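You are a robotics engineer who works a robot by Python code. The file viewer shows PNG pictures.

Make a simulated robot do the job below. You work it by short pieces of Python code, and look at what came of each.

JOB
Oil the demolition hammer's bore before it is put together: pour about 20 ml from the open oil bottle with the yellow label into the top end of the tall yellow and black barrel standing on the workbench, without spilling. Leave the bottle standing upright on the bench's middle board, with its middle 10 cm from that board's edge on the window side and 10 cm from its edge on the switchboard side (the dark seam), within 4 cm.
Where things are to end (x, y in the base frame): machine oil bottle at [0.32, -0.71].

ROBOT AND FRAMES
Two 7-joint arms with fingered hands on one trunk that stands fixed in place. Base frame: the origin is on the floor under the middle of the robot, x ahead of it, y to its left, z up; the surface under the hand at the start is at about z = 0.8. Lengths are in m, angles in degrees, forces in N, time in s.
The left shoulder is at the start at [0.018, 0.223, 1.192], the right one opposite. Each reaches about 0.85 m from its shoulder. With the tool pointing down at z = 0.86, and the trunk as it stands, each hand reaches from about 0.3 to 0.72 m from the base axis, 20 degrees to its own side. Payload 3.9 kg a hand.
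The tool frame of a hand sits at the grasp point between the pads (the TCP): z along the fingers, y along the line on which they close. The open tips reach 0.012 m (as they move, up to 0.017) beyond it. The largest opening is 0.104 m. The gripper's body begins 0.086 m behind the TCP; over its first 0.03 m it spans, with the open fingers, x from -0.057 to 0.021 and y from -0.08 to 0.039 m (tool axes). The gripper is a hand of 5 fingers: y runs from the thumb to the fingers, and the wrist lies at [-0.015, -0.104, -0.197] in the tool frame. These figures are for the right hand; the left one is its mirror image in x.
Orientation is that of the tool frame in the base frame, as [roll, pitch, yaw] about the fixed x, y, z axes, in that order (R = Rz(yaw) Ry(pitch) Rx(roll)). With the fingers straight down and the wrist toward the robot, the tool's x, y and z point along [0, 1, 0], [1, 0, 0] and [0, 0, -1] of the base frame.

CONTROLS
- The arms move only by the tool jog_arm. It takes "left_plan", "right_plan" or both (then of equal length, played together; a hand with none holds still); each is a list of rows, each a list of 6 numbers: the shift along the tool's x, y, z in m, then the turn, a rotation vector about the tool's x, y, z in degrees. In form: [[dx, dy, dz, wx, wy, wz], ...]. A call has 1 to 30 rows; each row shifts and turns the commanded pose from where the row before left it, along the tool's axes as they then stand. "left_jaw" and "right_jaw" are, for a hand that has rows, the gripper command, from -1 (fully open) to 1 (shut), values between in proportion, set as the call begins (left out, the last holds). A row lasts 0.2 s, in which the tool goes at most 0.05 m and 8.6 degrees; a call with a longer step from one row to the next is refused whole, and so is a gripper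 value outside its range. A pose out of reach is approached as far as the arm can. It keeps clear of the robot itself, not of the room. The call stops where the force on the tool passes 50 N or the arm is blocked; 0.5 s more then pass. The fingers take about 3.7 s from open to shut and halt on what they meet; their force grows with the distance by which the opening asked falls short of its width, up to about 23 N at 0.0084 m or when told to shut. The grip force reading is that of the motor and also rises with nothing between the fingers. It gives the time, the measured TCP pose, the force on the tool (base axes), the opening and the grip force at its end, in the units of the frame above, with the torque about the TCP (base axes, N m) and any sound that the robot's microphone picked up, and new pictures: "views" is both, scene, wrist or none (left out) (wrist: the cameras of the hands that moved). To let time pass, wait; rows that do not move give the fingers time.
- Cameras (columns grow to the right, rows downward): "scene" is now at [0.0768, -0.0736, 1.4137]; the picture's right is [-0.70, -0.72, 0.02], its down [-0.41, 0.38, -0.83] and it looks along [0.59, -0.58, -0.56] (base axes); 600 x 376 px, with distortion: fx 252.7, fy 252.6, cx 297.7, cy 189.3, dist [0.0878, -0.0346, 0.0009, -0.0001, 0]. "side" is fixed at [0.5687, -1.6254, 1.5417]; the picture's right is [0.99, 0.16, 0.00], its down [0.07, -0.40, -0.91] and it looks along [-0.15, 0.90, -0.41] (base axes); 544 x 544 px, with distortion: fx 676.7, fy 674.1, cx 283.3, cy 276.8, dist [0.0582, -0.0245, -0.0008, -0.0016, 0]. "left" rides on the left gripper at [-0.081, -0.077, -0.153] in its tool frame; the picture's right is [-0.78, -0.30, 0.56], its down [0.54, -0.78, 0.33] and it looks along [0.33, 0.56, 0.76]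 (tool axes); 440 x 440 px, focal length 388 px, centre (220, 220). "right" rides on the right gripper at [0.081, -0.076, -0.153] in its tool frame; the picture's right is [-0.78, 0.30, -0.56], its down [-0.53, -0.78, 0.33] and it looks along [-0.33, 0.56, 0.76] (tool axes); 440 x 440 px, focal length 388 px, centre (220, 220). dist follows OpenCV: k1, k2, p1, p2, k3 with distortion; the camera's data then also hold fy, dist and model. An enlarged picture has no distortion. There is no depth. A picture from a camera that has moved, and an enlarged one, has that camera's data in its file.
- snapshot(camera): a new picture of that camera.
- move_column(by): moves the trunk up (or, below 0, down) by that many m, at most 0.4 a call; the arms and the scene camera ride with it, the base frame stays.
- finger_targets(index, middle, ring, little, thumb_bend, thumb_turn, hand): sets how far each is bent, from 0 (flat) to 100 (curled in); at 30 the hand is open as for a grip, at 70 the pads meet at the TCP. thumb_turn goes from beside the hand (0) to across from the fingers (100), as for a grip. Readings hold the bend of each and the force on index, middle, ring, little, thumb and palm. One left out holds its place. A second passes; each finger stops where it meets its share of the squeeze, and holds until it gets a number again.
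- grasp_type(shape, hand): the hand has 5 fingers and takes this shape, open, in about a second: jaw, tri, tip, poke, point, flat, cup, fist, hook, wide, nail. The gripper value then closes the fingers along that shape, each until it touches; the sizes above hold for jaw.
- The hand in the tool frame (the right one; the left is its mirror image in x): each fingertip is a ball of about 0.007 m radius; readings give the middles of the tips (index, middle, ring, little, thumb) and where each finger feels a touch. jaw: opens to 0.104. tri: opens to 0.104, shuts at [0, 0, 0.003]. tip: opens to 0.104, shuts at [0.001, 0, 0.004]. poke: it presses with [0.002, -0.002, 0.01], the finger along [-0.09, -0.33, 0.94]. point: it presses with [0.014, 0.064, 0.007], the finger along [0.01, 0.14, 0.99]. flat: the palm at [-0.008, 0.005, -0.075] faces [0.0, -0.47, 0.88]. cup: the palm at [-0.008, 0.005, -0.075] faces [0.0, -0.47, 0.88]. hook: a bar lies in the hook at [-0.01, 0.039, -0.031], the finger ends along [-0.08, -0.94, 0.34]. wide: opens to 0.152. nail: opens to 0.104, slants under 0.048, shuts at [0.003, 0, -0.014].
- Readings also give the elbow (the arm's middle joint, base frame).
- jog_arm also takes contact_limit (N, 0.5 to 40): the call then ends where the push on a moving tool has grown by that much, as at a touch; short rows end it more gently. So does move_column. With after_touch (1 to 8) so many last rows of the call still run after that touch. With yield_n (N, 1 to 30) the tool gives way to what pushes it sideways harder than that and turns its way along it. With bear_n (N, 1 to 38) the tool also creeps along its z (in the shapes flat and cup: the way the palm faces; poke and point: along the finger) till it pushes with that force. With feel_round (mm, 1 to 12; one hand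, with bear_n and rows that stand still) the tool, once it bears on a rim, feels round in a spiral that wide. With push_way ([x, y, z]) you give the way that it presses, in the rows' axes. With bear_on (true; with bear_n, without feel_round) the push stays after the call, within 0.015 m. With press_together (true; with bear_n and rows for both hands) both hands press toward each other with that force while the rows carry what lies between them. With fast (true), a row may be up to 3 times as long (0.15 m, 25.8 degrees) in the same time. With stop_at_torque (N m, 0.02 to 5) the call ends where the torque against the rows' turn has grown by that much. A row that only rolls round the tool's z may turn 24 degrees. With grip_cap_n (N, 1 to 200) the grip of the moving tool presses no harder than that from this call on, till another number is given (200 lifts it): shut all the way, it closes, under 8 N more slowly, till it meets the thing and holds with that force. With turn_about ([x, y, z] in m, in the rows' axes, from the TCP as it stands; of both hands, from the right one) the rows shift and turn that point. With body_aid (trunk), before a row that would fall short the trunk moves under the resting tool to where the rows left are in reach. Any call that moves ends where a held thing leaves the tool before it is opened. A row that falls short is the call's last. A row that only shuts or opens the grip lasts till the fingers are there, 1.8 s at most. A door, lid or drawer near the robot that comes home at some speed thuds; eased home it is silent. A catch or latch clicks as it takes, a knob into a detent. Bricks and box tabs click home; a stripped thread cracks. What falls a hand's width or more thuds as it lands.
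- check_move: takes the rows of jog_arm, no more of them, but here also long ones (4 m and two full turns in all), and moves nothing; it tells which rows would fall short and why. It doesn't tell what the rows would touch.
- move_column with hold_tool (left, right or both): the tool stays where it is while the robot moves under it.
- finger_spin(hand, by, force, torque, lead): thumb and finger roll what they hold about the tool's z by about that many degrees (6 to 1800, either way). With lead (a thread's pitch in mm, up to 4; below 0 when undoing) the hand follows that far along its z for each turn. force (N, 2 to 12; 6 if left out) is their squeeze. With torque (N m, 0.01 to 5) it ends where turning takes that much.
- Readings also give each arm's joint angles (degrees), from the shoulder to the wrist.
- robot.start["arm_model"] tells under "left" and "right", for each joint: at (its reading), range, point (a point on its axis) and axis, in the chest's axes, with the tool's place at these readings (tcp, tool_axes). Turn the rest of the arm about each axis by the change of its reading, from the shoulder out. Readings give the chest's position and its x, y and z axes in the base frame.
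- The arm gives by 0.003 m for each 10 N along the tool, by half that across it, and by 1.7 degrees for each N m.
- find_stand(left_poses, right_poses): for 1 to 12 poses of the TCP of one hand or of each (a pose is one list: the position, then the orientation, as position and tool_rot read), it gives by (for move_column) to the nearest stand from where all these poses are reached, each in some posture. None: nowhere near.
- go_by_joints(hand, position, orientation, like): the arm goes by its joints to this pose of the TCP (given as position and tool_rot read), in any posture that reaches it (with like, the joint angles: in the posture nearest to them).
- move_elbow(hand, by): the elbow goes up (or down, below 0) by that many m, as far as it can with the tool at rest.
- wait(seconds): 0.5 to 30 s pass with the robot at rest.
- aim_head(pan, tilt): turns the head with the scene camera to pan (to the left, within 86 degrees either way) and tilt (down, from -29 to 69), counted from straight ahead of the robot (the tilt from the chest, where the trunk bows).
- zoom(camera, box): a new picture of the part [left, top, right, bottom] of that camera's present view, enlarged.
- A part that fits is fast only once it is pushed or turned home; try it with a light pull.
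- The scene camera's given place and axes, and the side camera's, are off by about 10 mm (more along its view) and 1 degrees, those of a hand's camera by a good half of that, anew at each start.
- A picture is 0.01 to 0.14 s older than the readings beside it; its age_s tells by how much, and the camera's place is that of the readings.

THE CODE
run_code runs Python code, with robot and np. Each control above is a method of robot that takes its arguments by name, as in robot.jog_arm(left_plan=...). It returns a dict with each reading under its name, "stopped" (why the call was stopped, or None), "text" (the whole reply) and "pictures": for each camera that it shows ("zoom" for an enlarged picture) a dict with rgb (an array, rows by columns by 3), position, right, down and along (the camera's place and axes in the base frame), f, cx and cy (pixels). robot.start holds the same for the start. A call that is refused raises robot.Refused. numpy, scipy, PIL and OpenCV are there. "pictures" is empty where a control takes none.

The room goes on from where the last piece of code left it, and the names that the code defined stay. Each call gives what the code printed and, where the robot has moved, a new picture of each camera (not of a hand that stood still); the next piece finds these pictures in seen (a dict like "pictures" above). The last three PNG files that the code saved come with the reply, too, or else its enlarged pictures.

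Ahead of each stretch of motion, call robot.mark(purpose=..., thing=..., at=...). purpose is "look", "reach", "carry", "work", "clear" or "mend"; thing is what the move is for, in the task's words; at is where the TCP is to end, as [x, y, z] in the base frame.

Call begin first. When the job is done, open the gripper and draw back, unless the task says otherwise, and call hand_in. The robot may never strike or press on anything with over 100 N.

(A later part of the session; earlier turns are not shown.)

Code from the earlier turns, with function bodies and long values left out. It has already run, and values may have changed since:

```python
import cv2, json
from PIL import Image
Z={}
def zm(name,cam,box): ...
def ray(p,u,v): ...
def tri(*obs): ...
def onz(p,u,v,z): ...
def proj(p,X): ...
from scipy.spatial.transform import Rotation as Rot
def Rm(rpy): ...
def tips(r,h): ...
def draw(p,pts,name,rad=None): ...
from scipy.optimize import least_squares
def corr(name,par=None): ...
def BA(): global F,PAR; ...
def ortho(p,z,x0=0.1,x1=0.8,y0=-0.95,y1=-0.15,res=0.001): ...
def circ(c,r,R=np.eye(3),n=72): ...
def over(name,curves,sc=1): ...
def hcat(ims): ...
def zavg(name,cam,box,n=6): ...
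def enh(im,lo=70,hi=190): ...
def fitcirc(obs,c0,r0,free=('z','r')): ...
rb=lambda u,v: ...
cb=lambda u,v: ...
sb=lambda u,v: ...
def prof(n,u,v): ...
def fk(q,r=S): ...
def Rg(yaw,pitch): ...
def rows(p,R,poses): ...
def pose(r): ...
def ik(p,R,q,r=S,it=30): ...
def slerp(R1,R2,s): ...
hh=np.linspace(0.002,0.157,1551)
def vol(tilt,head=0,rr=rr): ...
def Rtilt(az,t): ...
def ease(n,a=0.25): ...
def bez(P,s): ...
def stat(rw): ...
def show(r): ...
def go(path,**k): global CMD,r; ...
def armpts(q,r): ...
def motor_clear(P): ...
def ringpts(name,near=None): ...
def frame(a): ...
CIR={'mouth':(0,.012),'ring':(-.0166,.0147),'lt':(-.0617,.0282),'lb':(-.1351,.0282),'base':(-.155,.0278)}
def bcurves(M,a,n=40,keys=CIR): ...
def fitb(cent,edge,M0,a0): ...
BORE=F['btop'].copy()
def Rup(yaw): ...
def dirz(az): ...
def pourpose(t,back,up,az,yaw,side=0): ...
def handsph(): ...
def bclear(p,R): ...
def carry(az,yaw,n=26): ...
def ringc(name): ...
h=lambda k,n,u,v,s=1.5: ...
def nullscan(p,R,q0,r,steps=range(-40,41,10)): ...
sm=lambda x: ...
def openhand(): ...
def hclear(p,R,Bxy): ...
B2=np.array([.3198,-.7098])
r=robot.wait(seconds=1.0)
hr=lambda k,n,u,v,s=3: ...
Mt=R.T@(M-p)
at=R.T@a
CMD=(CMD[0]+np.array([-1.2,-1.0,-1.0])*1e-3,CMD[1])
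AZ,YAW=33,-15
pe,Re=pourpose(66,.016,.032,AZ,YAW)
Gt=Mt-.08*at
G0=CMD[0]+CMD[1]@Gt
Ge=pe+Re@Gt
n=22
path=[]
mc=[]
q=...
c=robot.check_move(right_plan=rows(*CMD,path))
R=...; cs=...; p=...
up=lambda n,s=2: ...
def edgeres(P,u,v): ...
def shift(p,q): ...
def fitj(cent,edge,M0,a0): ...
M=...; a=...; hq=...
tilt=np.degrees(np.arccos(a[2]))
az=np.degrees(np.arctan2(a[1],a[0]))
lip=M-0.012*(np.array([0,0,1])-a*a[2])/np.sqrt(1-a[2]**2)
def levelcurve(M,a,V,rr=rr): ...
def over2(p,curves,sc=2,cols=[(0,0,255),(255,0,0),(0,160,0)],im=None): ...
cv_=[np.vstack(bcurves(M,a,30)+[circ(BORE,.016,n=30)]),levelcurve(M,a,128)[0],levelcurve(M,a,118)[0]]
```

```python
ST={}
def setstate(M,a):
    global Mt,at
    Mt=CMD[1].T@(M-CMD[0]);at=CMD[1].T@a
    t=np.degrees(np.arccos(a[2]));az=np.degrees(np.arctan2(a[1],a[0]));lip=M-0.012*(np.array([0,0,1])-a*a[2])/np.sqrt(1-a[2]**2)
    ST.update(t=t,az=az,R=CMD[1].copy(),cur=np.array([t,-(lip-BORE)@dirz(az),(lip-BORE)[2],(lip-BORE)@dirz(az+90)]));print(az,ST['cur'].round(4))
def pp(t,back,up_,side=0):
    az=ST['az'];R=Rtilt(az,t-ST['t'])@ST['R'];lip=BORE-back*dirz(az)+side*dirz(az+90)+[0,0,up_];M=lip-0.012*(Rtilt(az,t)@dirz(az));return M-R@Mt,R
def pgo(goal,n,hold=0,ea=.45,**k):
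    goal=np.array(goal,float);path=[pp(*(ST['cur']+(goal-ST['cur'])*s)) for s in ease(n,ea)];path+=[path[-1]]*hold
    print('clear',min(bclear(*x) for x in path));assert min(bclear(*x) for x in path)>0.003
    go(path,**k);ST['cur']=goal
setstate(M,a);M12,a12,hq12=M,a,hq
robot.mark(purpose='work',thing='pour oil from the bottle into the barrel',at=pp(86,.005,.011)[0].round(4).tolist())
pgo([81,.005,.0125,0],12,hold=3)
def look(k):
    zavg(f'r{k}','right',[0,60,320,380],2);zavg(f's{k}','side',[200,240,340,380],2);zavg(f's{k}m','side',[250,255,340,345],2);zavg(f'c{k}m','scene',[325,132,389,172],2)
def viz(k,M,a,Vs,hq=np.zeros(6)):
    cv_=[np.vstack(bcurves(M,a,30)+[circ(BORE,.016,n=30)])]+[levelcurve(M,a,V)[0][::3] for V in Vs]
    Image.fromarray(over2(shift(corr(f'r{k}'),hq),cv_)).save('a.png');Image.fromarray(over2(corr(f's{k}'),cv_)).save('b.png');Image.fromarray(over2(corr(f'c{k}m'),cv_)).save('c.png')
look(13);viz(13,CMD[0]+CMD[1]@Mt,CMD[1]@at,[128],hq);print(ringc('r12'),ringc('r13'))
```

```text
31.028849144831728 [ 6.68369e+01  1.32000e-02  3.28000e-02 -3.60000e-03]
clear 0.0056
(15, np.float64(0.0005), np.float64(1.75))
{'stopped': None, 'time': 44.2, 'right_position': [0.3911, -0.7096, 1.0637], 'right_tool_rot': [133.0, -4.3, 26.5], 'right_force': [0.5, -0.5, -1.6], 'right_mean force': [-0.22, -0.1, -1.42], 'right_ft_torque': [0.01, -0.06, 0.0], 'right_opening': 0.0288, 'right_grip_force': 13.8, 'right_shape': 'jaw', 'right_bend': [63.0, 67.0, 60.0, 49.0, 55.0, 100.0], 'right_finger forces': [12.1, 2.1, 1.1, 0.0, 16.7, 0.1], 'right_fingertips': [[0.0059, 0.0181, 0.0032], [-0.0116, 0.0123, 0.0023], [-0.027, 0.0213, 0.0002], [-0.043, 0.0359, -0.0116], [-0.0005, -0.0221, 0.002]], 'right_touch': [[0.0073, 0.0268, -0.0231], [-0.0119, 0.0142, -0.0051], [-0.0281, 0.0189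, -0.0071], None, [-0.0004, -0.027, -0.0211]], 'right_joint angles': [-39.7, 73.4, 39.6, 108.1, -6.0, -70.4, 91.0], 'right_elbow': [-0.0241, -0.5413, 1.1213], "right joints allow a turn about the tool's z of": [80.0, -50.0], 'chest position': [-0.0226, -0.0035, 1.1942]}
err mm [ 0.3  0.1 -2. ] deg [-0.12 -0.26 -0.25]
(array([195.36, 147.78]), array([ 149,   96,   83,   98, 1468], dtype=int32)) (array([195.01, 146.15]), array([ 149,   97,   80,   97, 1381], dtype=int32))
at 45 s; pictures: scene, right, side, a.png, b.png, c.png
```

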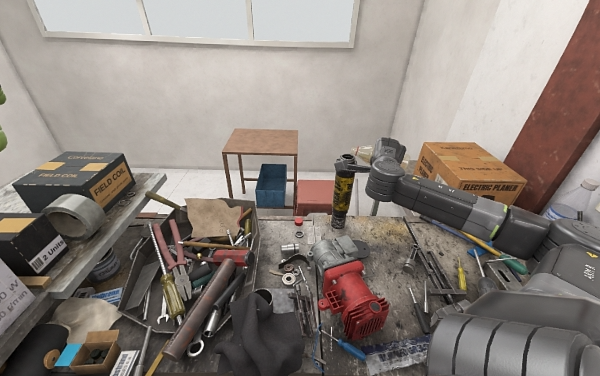

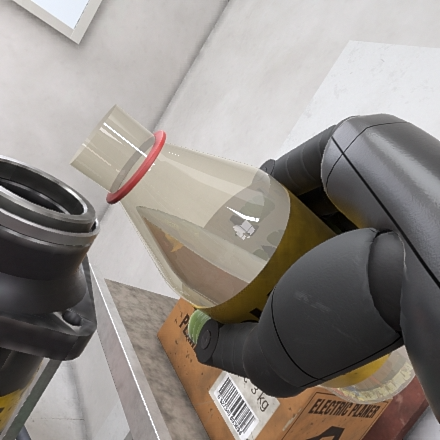

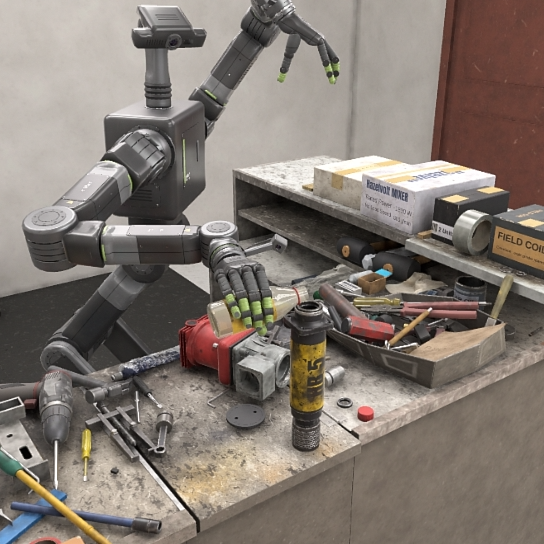

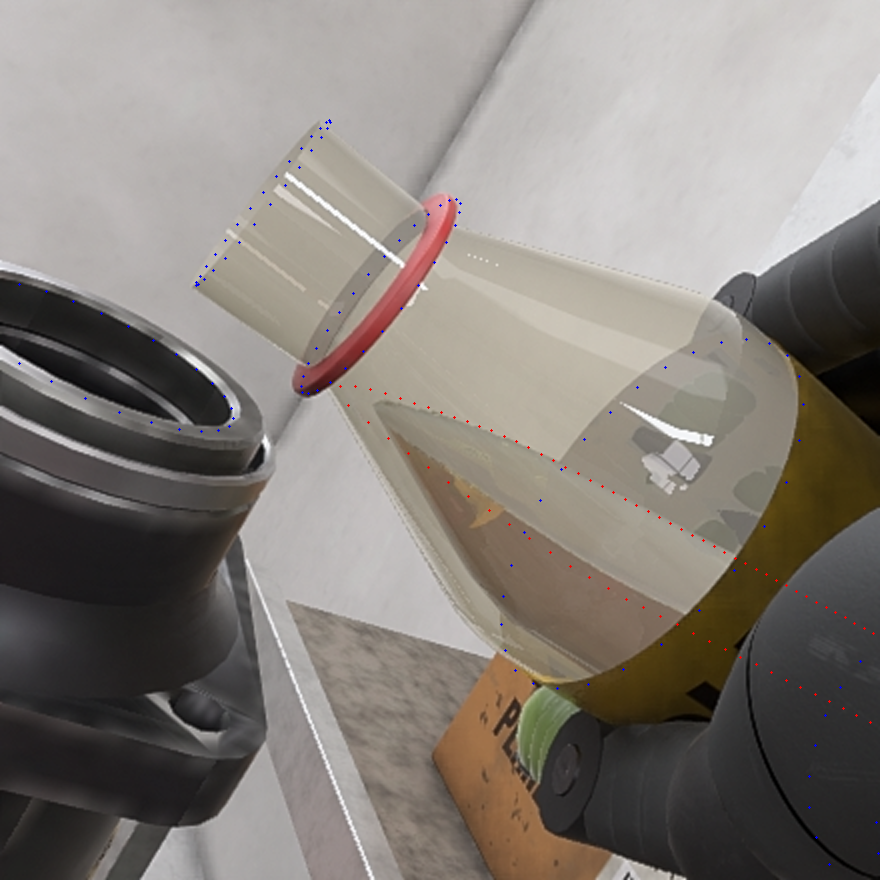

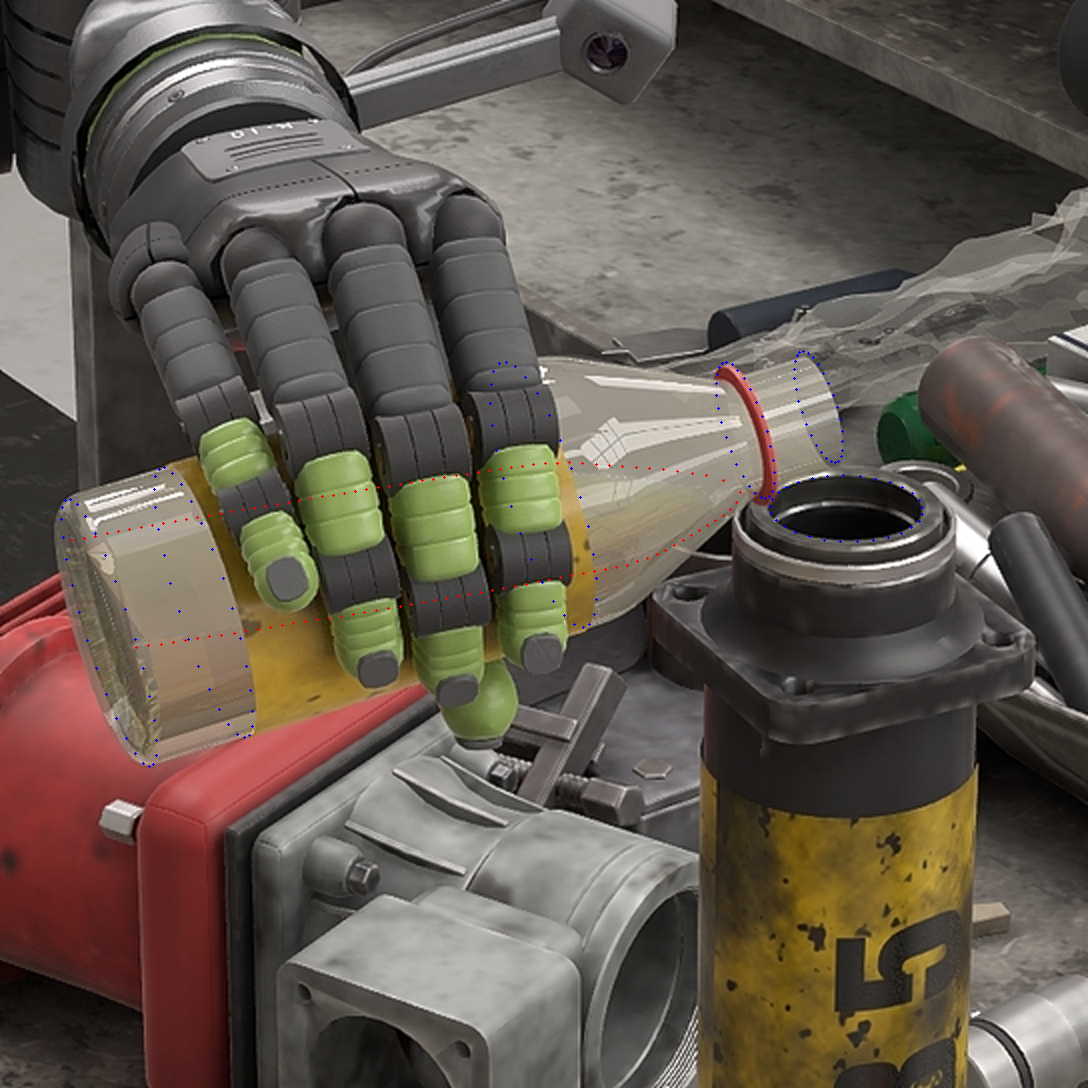

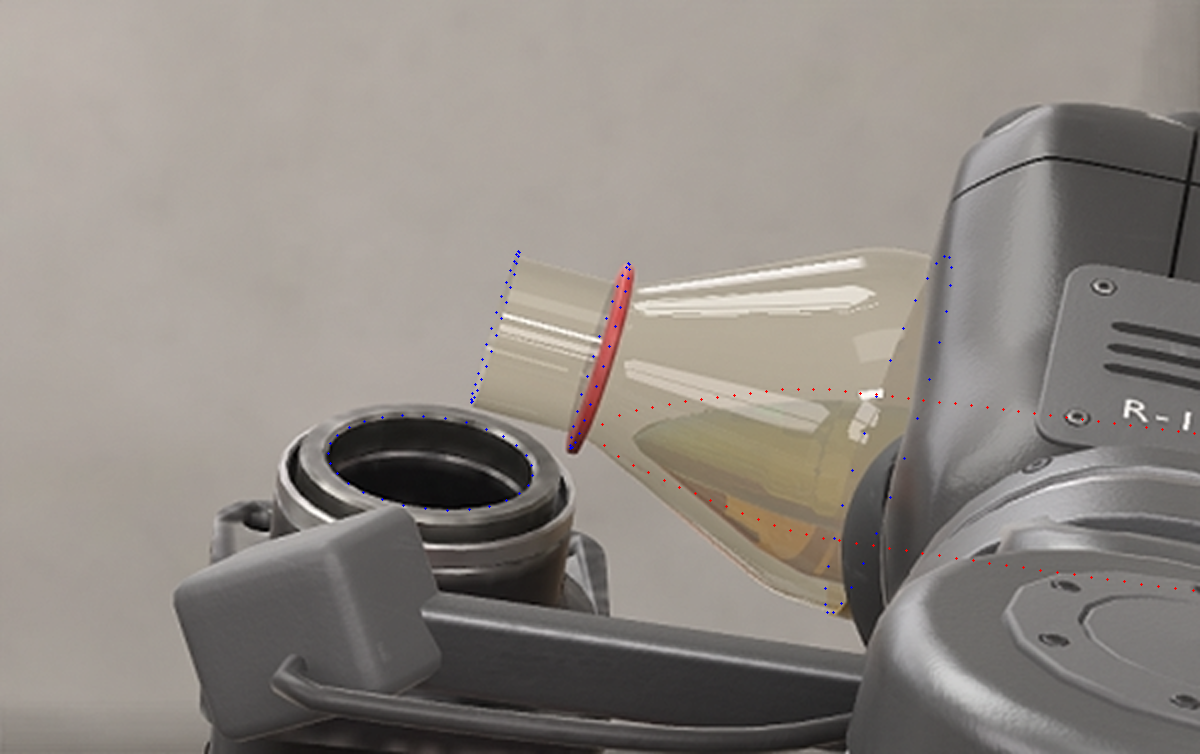

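```python
r13=r
M,a,hq=fitj([h('ring','c13m',601,359,2),h('mouth','c13m',496,328,3),h('ring','r13',375,294.5),h('mouth','r13',259,203.5)],
 [h('ring','s13',728,364),h('ring','s13',765,504),h('ring','s13',769,435,2),h('lt','s13',595,600),h('lt','s13',570,470),h('lb','s13',178,463),h('lb','s13',230,580),h('lb','s13',254,720),
  h('lt','r13',798,400),h('lt','r13',738,553),h('lt','r13',565,682),h('lt','r13',600,416),h('lt','r13',745,340),h('mouth','r13',323,121),h('mouth','r13',195,286),
  h('bore','r13',232,415),h('bore','r13',20,284),h('bore','r13',150,335),h('bore','r13',20,360),h('bore','r13',150,420)],CMD[0]+CMD[1]@Mt,CMD[1]@at)
M13,a13,hq13=M,a,hq;setstate(M,a);print(hq)
far=[(420,410),(480,432),(560,464),(650,510),(735,553)];near=[(400,437),(450,477),(500,510),(560,547),(620,582),(687,614)]
sc_=[(634,440),(680,413),(740,402),(850,400),(680,470),(730,494),(790,515),(840,527)]
def hr_of(cam,pts,z,M,a):
    P=np.array([onz(cam,u/2-.25,v/2-.25,z) for u,v in pts])-M;hx=P@a;return np.c_[hx+.157,np.linalg.norm(P-hx[:,None]*a,axis=1)]
zl=levelcurve(M,a,128)[0][0,2];print(zl)
for dz in(-.001,-.0005,0,.0005):
    print(dz);c=shift(corr('r13'),hq)
    for nm,cam,pts in[('tip',c,[(375,403)]),('far',c,far),('near',c,near),('scene',corr('c13m'),sc_)]: print('  ',nm,(hr_of(cam,pts,zl+dz,M,a)*1000).round(1).tolist())
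def sil(cam,pts,M,a):
    o=[]
    for u,v in pts:
        oo,d=ray(cam,u/2-.25,v/2-.25);s=np.linalg.lstsq(np.c_[d,-a],M-oo,rcond=None)[0];o.append([s[1]+.157,np.linalg.norm(oo+s[0]*d-M-s[1]*a)])
    return (np.array(o)*1000).round(1).tolist()
print(sil(c,[(400,450),(450,535),(490,600),(540,640),(595,670)],M,a))
Image.fromarray(enh(up('r13'),80,210)).save('a.png');Image.fromarray(enh(up('s13'),40,200)).save('b.png')
```

```text
res [ 0.5  0.7  0.1 -0.7  0.9  0.6 -0.8 -0.7 -0.5  0.1 -0.1  0.1 -0.3  0.3
 -0.1 -0.8  0.2  0.6  1.4 -1.8 -1.1 -1.   0.2 -0.  -0.5  0.2 -1.7  0.4
 -0.2 -0.2 -0.8  0.4 -0.2 -0. ]
30.99220100013674 [ 8.18681e+01  4.90000e-03  1.18000e-02 -7.00000e-04]
[ 0.00102494  0.00139006  0.00023125 -0.0051111   0.00609648  0.00389344]
1.081959060844147
-0.001
   tip [[131.1, 11.8]]
   far [[123.4, 16.2], [112.4, 20.8], [95.8, 27.6], [76.4, 29.6], [55.7, 32.4]]
   near [[128.5, 12.8], [122.5, 16.1], [116.2, 18.1], [108.3, 19.9], [100.0, 21.0], [89.3, 19.9]]
   scene [[131.1, 11.4], [124.8, 14.5], [116.0, 19.1], [99.4, 23.6], [123.7, 14.1], [115.9, 18.0], [106.9, 21.3], [99.5, 22.5]]
-0.0005
   tip [[131.6, 11.0]]
   far [[124.0, 14.2], [113.3, 18.4], [96.8, 25.0], [77.8, 27.0], [57.5, 29.7]]
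   near [[129.1, 13.6], [123.1, 17.5], [116.9, 19.6], [109.2, 21.4], [101.1, 22.7], [90.5, 21.5]]
   scene [[131.2, 11.1], [124.9, 13.5], [116.1, 18.0], [99.5, 22.5], [123.8, 14.4], [116.0, 18.6], [107.0, 22.0], [99.6, 23.4]]
0
   tip [[132.2, 10.5]]
   far [[124.7, 12.3], [114.1, 16.1], [98.0, 22.4], [79.2, 24.3], [59.2, 27.1]]
   near [[129.7, 14.7], [123.8, 18.8], [117.7, 21.0], [110.1, 23.0], [102.1, 24.3], [91.7, 23.2]]
   scene [[131.3, 10.9], [125.0, 12.4], [116.2, 16.9], [99.6, 21.3], [123.9, 14.9], [116.2, 19.2], [107.1, 22.8], [99.8, 24.2]]
0.0005
   tip [[132.7, 10.5]]
   far [[125.3, 10.6], [114.9, 13.8], [99.1, 19.9], [80.7, 21.7], [61.0, 24.4]]
   near [[130.2, 15.9], [124.5, 20.4], [118.5, 22.6], [111.0, 24.6], [103.2, 26.0], [93.0, 24.9]]
   scene [[131.4, 10.8], [125.1, 11.4], [116.3, 15.6], [99.8, 20.1], [124.0, 15.4], [116.3, 20.0], [107.3, 23.6], [99.8, 25.0]]
[[126.4, 13.4], [114.7, 18.6], [105.2, 22.6], [95.8, 23.3], [86.0, 22.6]]
at 45 s; pictures: a.png, b.png
```

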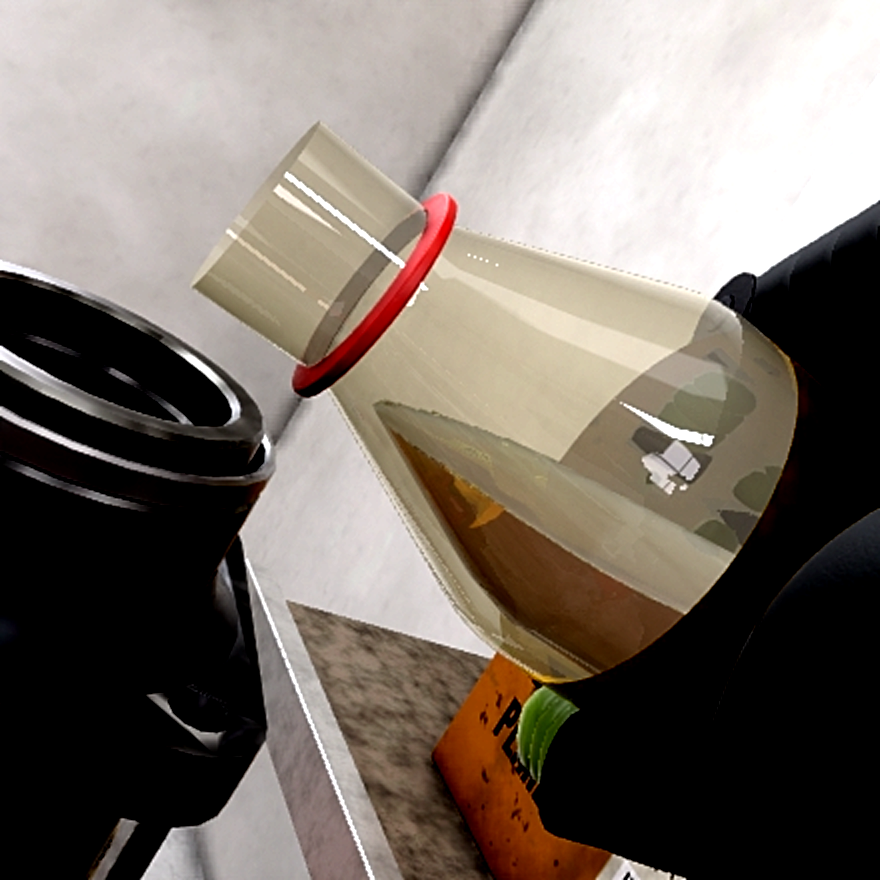

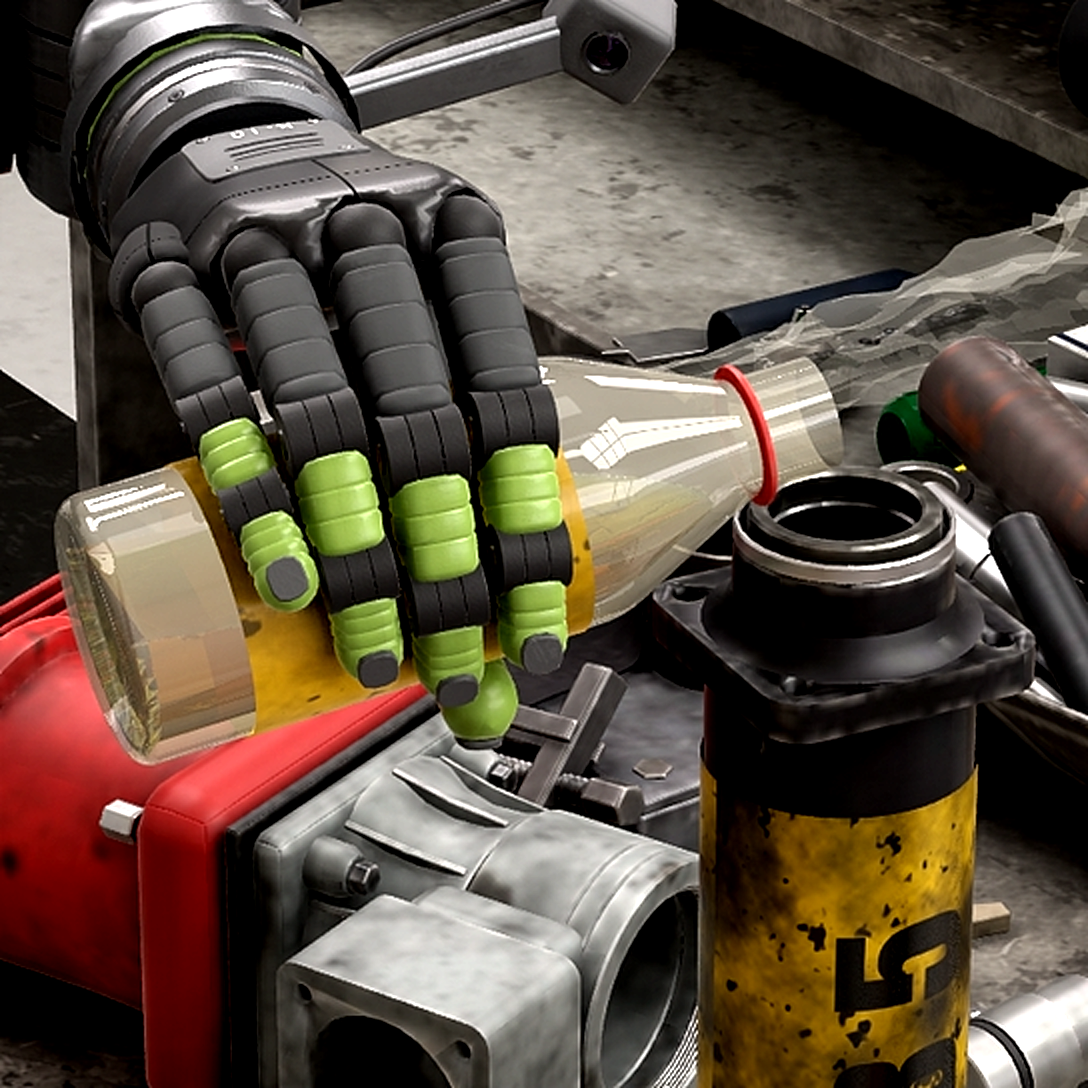

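```python
robot.mark(purpose='work',thing='pour oil from the bottle into the barrel',at=pp(85.3,.0045,.0115)[0].round(4).tolist())
pgo([85.3,.0045,.0115,0],8,hold=3);T14=r['time']
zavg('r14','right',[0,60,320,380],1);zavg('c14m','scene',[325,132,389,172],1);zavg('s14','side',[200,240,340,380],1)
viz(14,CMD[0]+CMD[1]@Mt,CMD[1]@at,[127,107],hq13)
```

```text
clear 0.0053
(11, np.float64(0.0009), np.float64(0.63))
{'stopped': None, 'time': 46.9, 'right_position': [0.3901, -0.7082, 1.0694], 'right_tool_rot': [132.9, -0.9, 26.5], 'right_force': [0.3, -0.9, -1.7], 'right_mean force': [-0.14, -0.02, -1.61], 'right_ft_torque': [-0.01, -0.05, 0.0], 'right_opening': 0.0288, 'right_grip_force': 13.7, 'right_shape': 'jaw', 'right_bend': [63.0, 67.0, 60.0, 49.0, 55.0, 100.0], 'right_finger forces': [12.0, 2.3, 1.1, 0.0, 16.8, 0.0], 'right_fingertips': [[0.0059, 0.0181, 0.0032], [-0.0116, 0.0123, 0.0023], [-0.027, 0.0213, 0.0002], [-0.043, 0.0359, -0.0116], [-0.0005, -0.0221, 0.002]], 'right_touch': [[0.0075, 0.0265, -0.023], [-0.0123, 0.0137, -0.0048], [-0.0283, 0.0204, -0.007], None, [-0.0002, -0.0274, -0.0211]], 'right_joint angles': [-40.2, 74.1, 40.3, 108.4, -5.5, -71.4, 87.5], 'right_elbow': [-0.0201, -0.5426, 1.1272], "right joints allow a turn about the tool's z of": [90.0, -60.0], 'chest position': [-0.0226, -0.0035, 1.1942]}
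err mm [ 0.1  1.1 -1. ] deg [ 0.03 -0.22 -0.25]
at 47 s; pictures: scene, right, side, a.png, b.png, c.png
```

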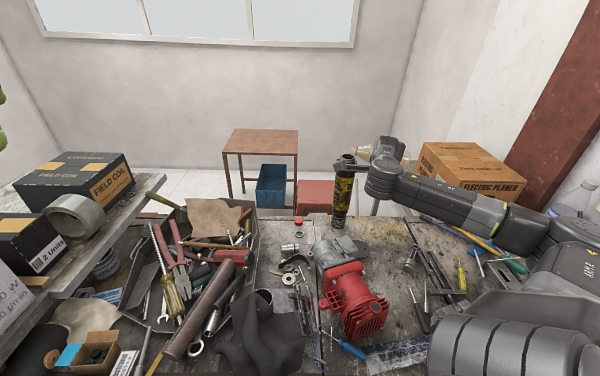

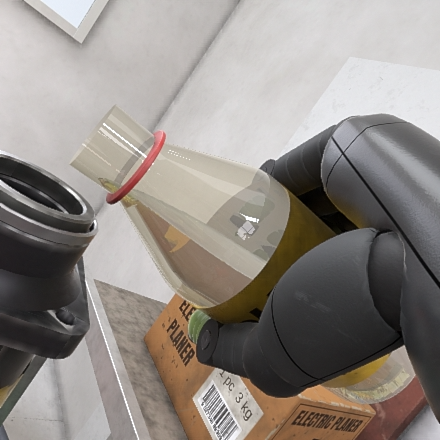

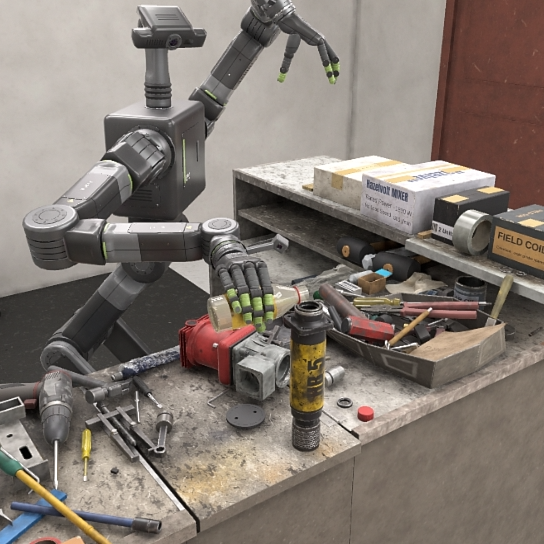

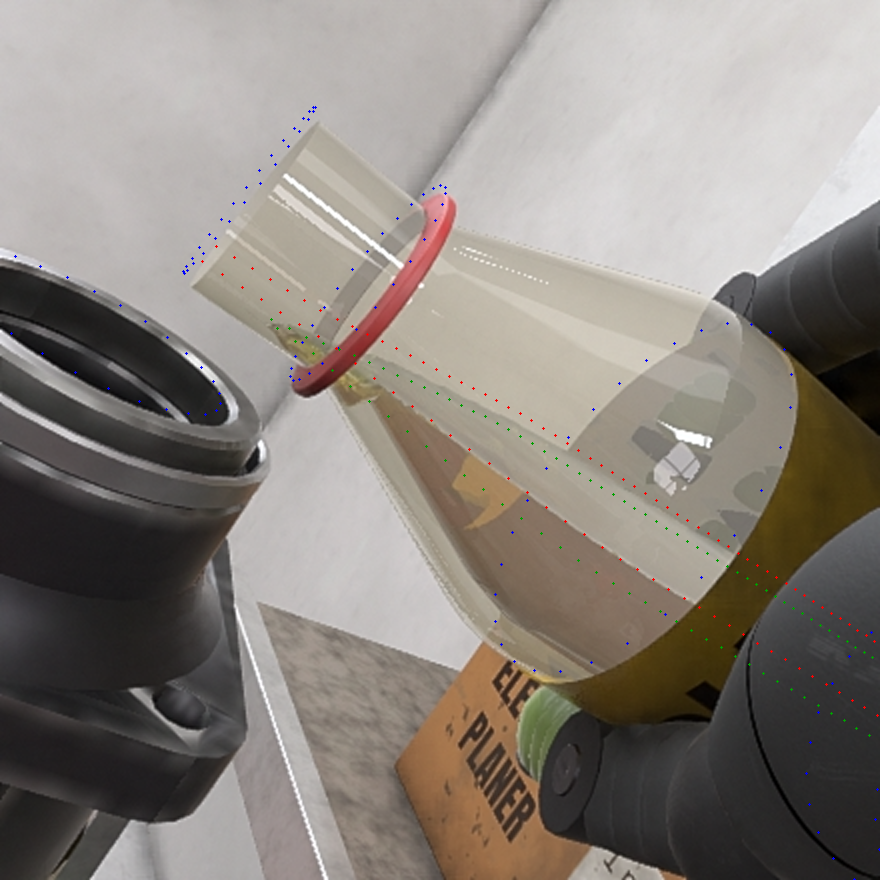

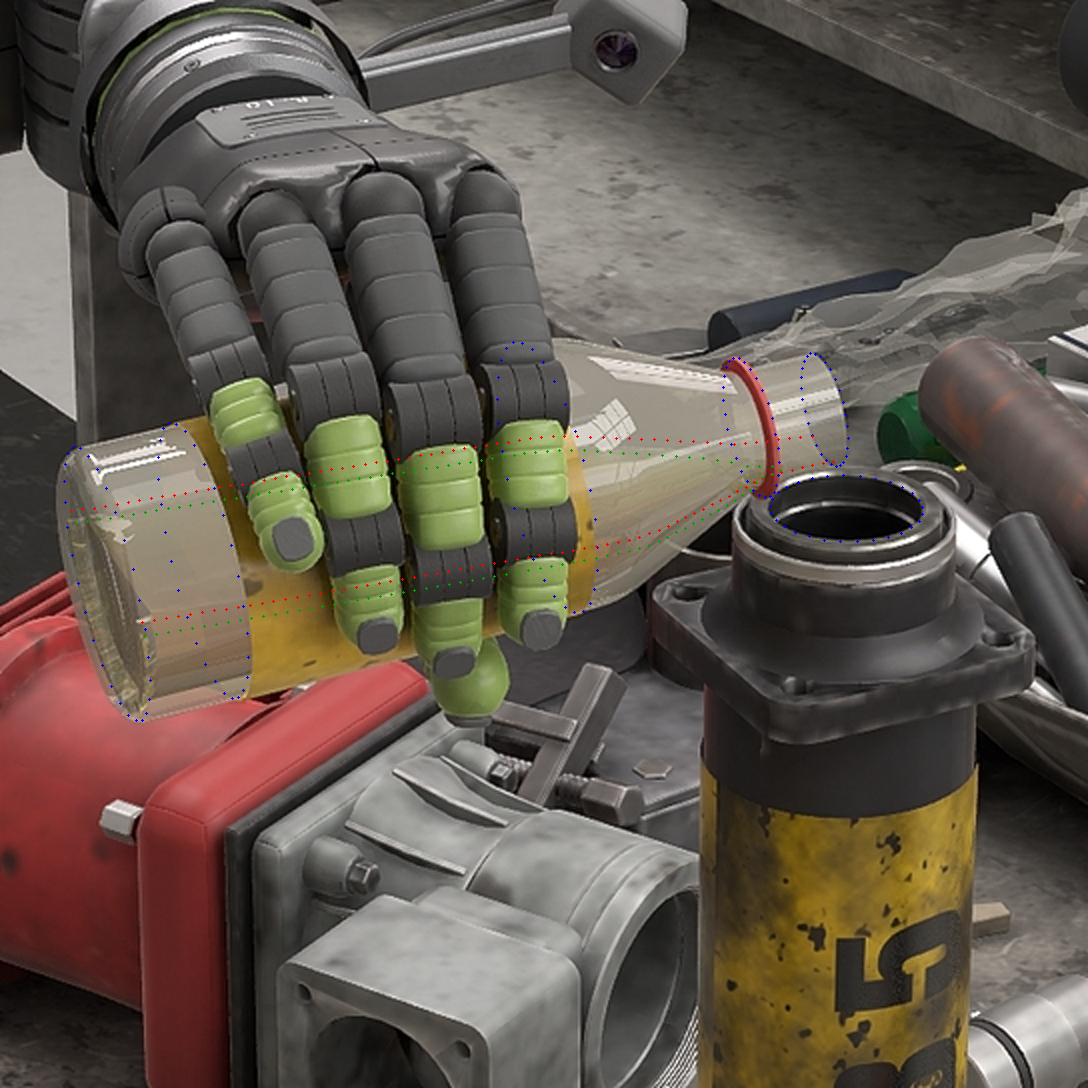

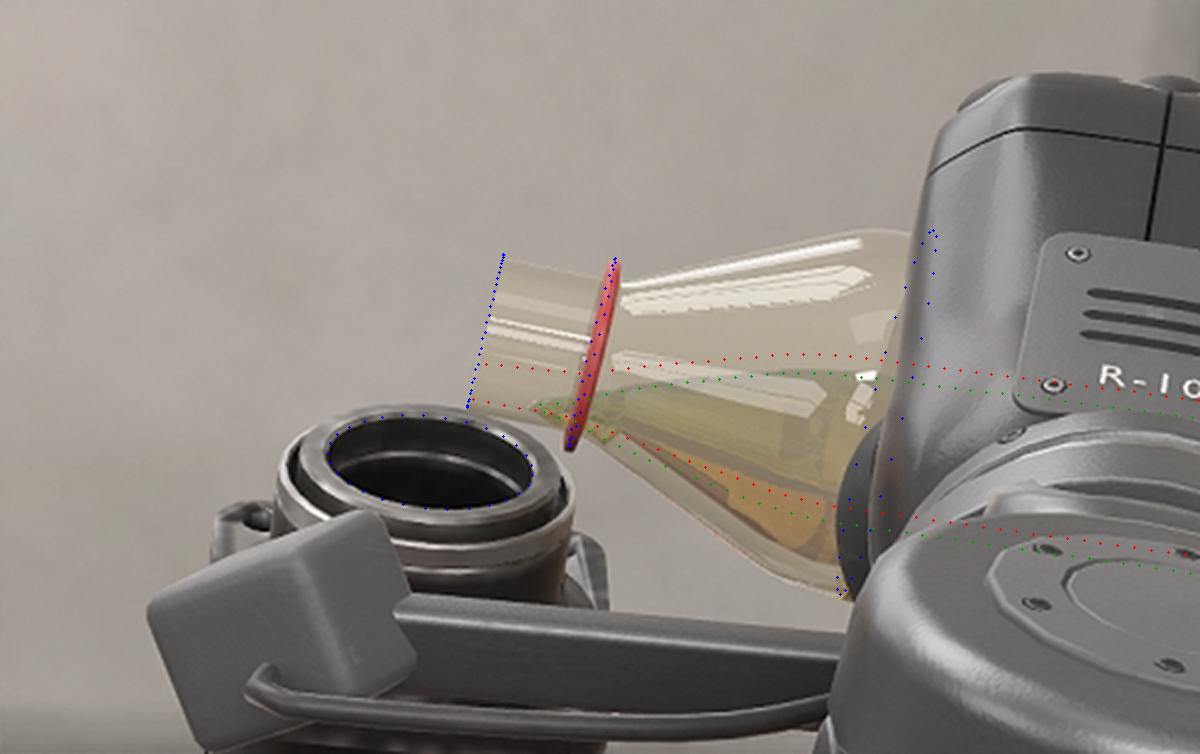

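```python
def camfix(name):
    # hand camera placed from the commanded pose (free of reading noise), as fitted at look 13
    p=dict(Z[name]);p['position']=CMD[0]+CMD[1]@CT[0]
    for k,v in zip(('right','down','along'),CT[1:]):p[k]=CMD[1]@v
    return p
c=shift(corr('r13'),hq13);R13=ST['R'];p13=M13-R13@Mt
CT=[R13.T@(c['position']-p13)]+[R13.T@c[k] for k in('right','down','along')]
def peek(k,Vs=(127,107)):
    zavg(f'r{k}','right',[0,60,320,380],1);zavg(f'c{k}m','scene',[325,132,389,172],1);zavg(f's{k}m','side',[250,255,340,345],1)
    M=CMD[0]+CMD[1]@Mt;a=CMD[1]@at;Z[f'r{k}']['fix']=camfix(f'r{k}');Z[f'r{k}']['Ma']=(M,a)
    cv_=[np.vstack(bcurves(M,a,30)+[circ(BORE,.016,n=30)])]+[levelcurve(M,a,V)[0][::5] for V in Vs]
    Image.fromarray(over2(camfix(f'r{k}'),cv_,im=enh(Z[f'r{k}']['rgb'],40,220))).save('a.png')
    Image.fromarray(hcat([up(f'c{k}m')[150:700,220:950],up(f's{k}m')[280:830,250:950]])).save('b.png')
r=robot.wait(seconds=1.0);print(r['time'],r['right_mean force'],r['right_finger forces']);peek(15)
```

```text
47.9 [-0.19, 0.0, -1.74] [12.1, 2.2, 1.1, 0.0, 16.8, 0.0]
at 48 s; pictures: scene, side, a.png, b.png
```

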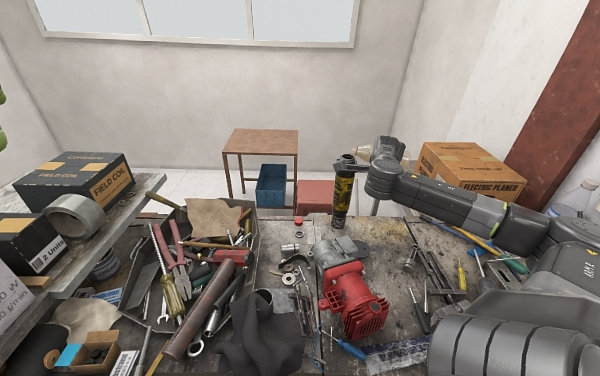

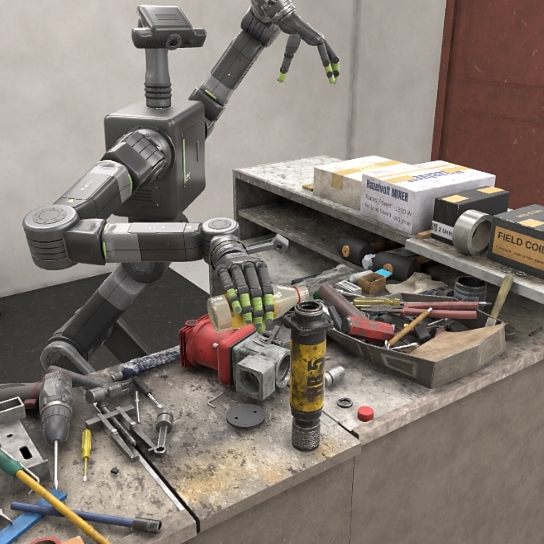

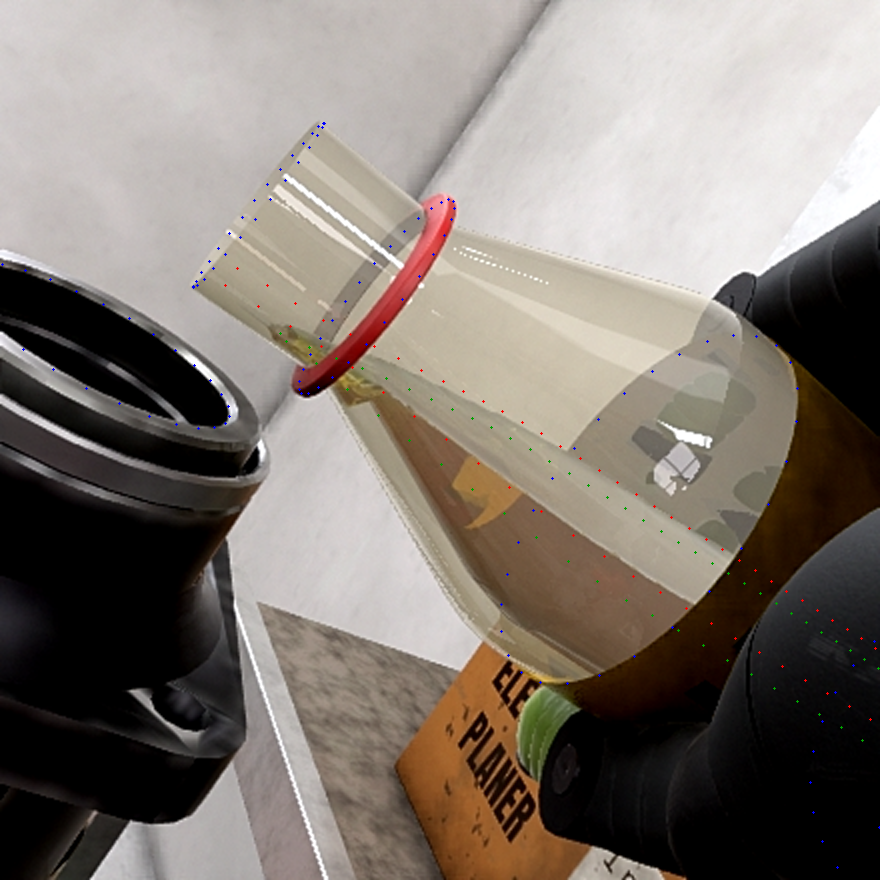

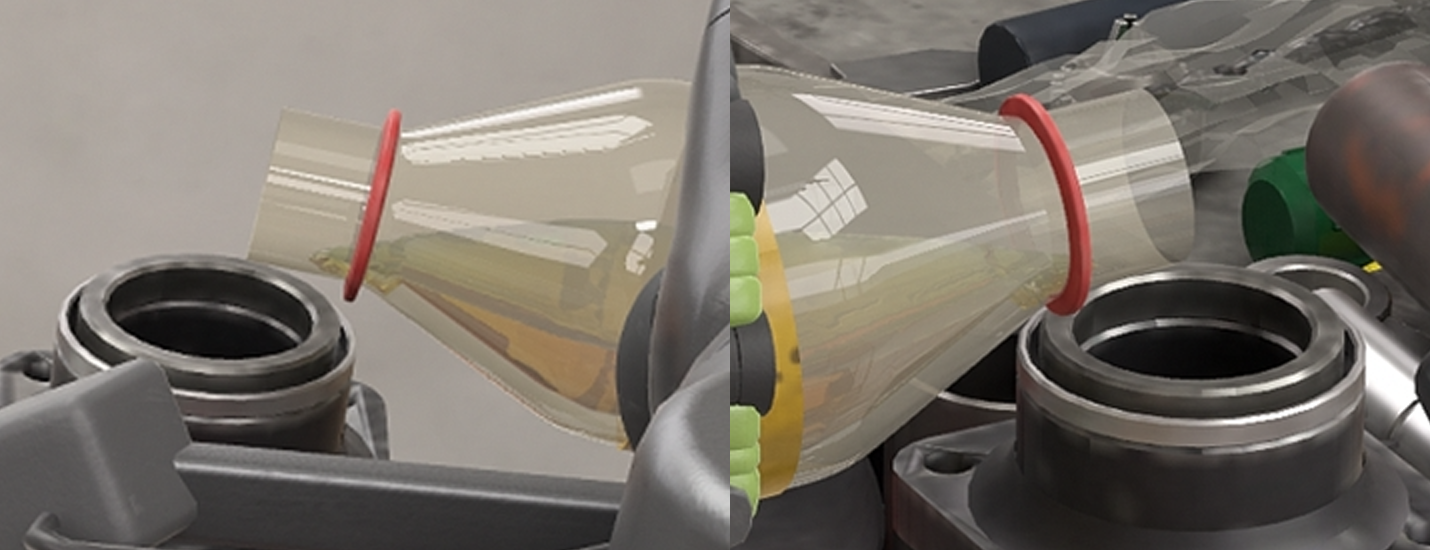

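```python
robot.mark(purpose='work',thing='pour oil from the bottle into the barrel',at=pp(86.9,.004,.0115)[0].round(4).tolist())
pgo([86.9,.004,.0115,0],5,hold=3);peek(16)
```

```text
clear 0.0062
(8, np.float64(0.0007), np.float64(0.47))
{'stopped': None, 'time': 49.6, 'right_position': [0.3898, -0.7086, 1.0716], 'right_tool_rot': [132.8, 0.5, 26.5], 'right_force': [0.3, 0.3, -1.8], 'right_mean force': [0.05, 0.03, -1.65], 'right_ft_torque': [-0.02, -0.03, 0.01], 'right_opening': 0.0288, 'right_grip_force': 13.9, 'right_shape': 'jaw', 'right_bend': [63.0, 67.0, 60.0, 49.0, 55.0, 100.0], 'right_finger forces': [12.2, 2.1, 1.0, 0.0, 16.7, 0.0], 'right_fingertips': [[0.0059, 0.0181, 0.0032], [-0.0116, 0.0123, 0.0023], [-0.027, 0.0213, 0.0002], [-0.043, 0.0359, -0.0116], [-0.0005, -0.0221, 0.002]], 'right_touch': [[0.0062, 0.0269, -0.0231], [-0.0118, 0.0143, -0.0046], [-0.0276, 0.0198, -0.0071], None, [0.0, -0.027, -0.0207]], 'right_joint angles': [-40.3, 74.6, 40.5, 108.4, -5.2, -71.9, 85.9], 'right_elbow': [-0.0203, -0.5402, 1.1259], "right joints allow a turn about the tool's z of": [90.0, -240.0], 'chest position': [-0.0226, -0.0035, 1.1942]}
err mm [-0.4  0.6 -1.2] deg [ 0.14 -0.38 -0.24]
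at 51 s; pictures: scene, side, a.png, b.png
```

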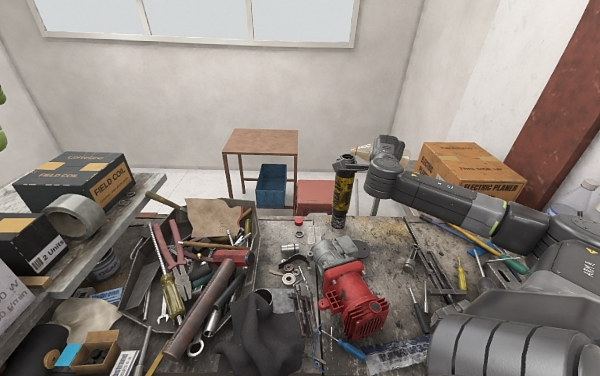

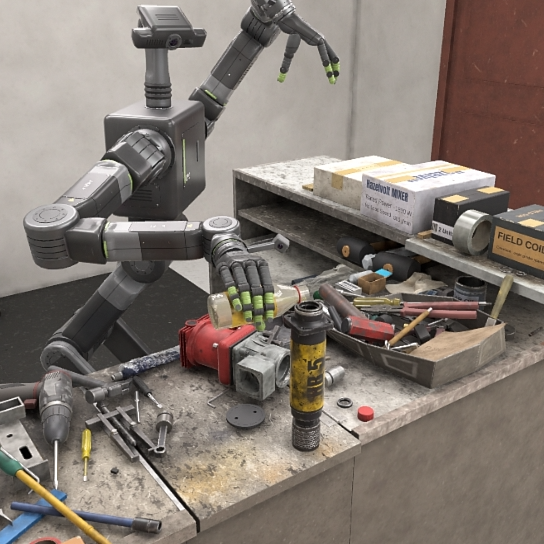

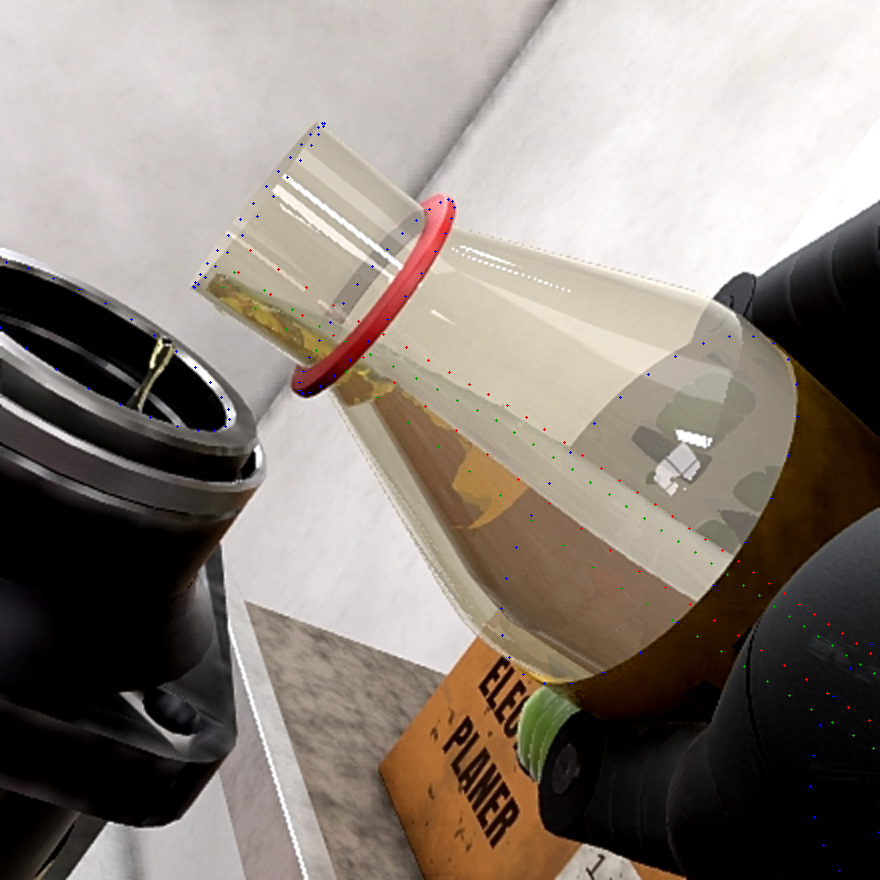

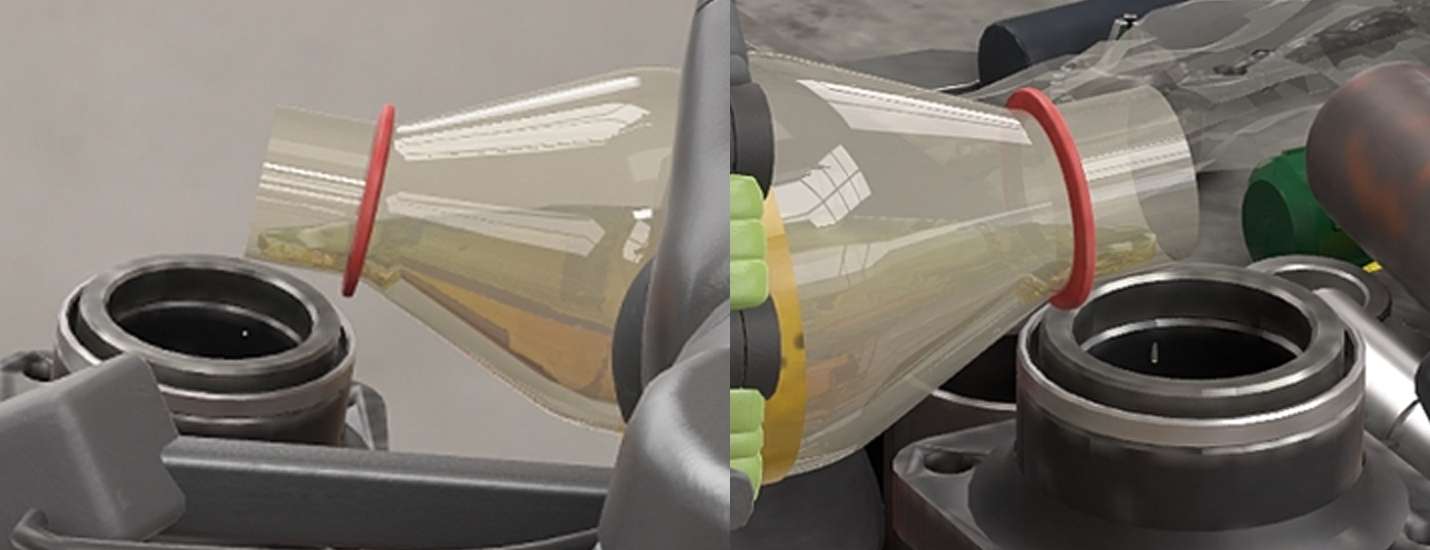

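```python
from scipy.ndimage import gaussian_filter, map_coordinates
Z['r13']['fix']=shift(corr('r13'),hq13);Z['r13']['Ma']=(M13,a13)
rr2=np.interp(hh,[0,.102,.1095,.117,.1265,.136,.141,.157],[.0266,.0265,.0245,.021,.0165,.012,.0102,.0102])
def gauge(name,rin=.0228):
    p=Z[name]['fix'];M,a=Z[name]['Ma'];g_=gaussian_filter(Z[name]['rgb'][...,1].astype(float),0.8);out=[];vs=[]
    t=np.degrees(np.arccos(a[2]));lipz=M[2]-rr2[-1]*np.sin(np.radians(t))
    for u in range(292,332,3):
        v0=(547+(u*2-560)*0.56)/2;vv=np.arange(v0-20,v0+19,.1);pr=map_coordinates(g_,[vv,np.full_like(vv,u)],order=3);v=vv[np.gradient(pr).argmax()];vs.append(v)
        o,d=ray(p,u,v);oo=o-M;oo=oo-(oo@a)*a;dd=d-(d@a)*a;s=(-(oo@dd)-np.sqrt(max(0,(oo@dd)**2-(dd@dd)*(oo@oo-rin**2))))/(dd@dd)
        out.append(vol(t,(o+s*d)[2]-lipz,rr2))
    return round(float(np.median(out)),1),round(float(np.std(out)),1),round(t,2)
for k in('r13','r15','r16'):print(k,gauge(k),ringc(k)[0])
peek(17);print(gauge('r17'),ringc('r17')[0])
```

```text
r13 (128.0, 1.1, np.float64(81.87)) [195.01 146.15]
r15 (129.3, 14.2, np.float64(85.3)) [195.46 145.29]
r16 (128.0, 13.3, np.float64(86.9)) [195.01 145.52]
(125.9, 16.3, np.float64(86.9)) [194.91 145.63]
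at 54 s; pictures: a.png, b.png
```

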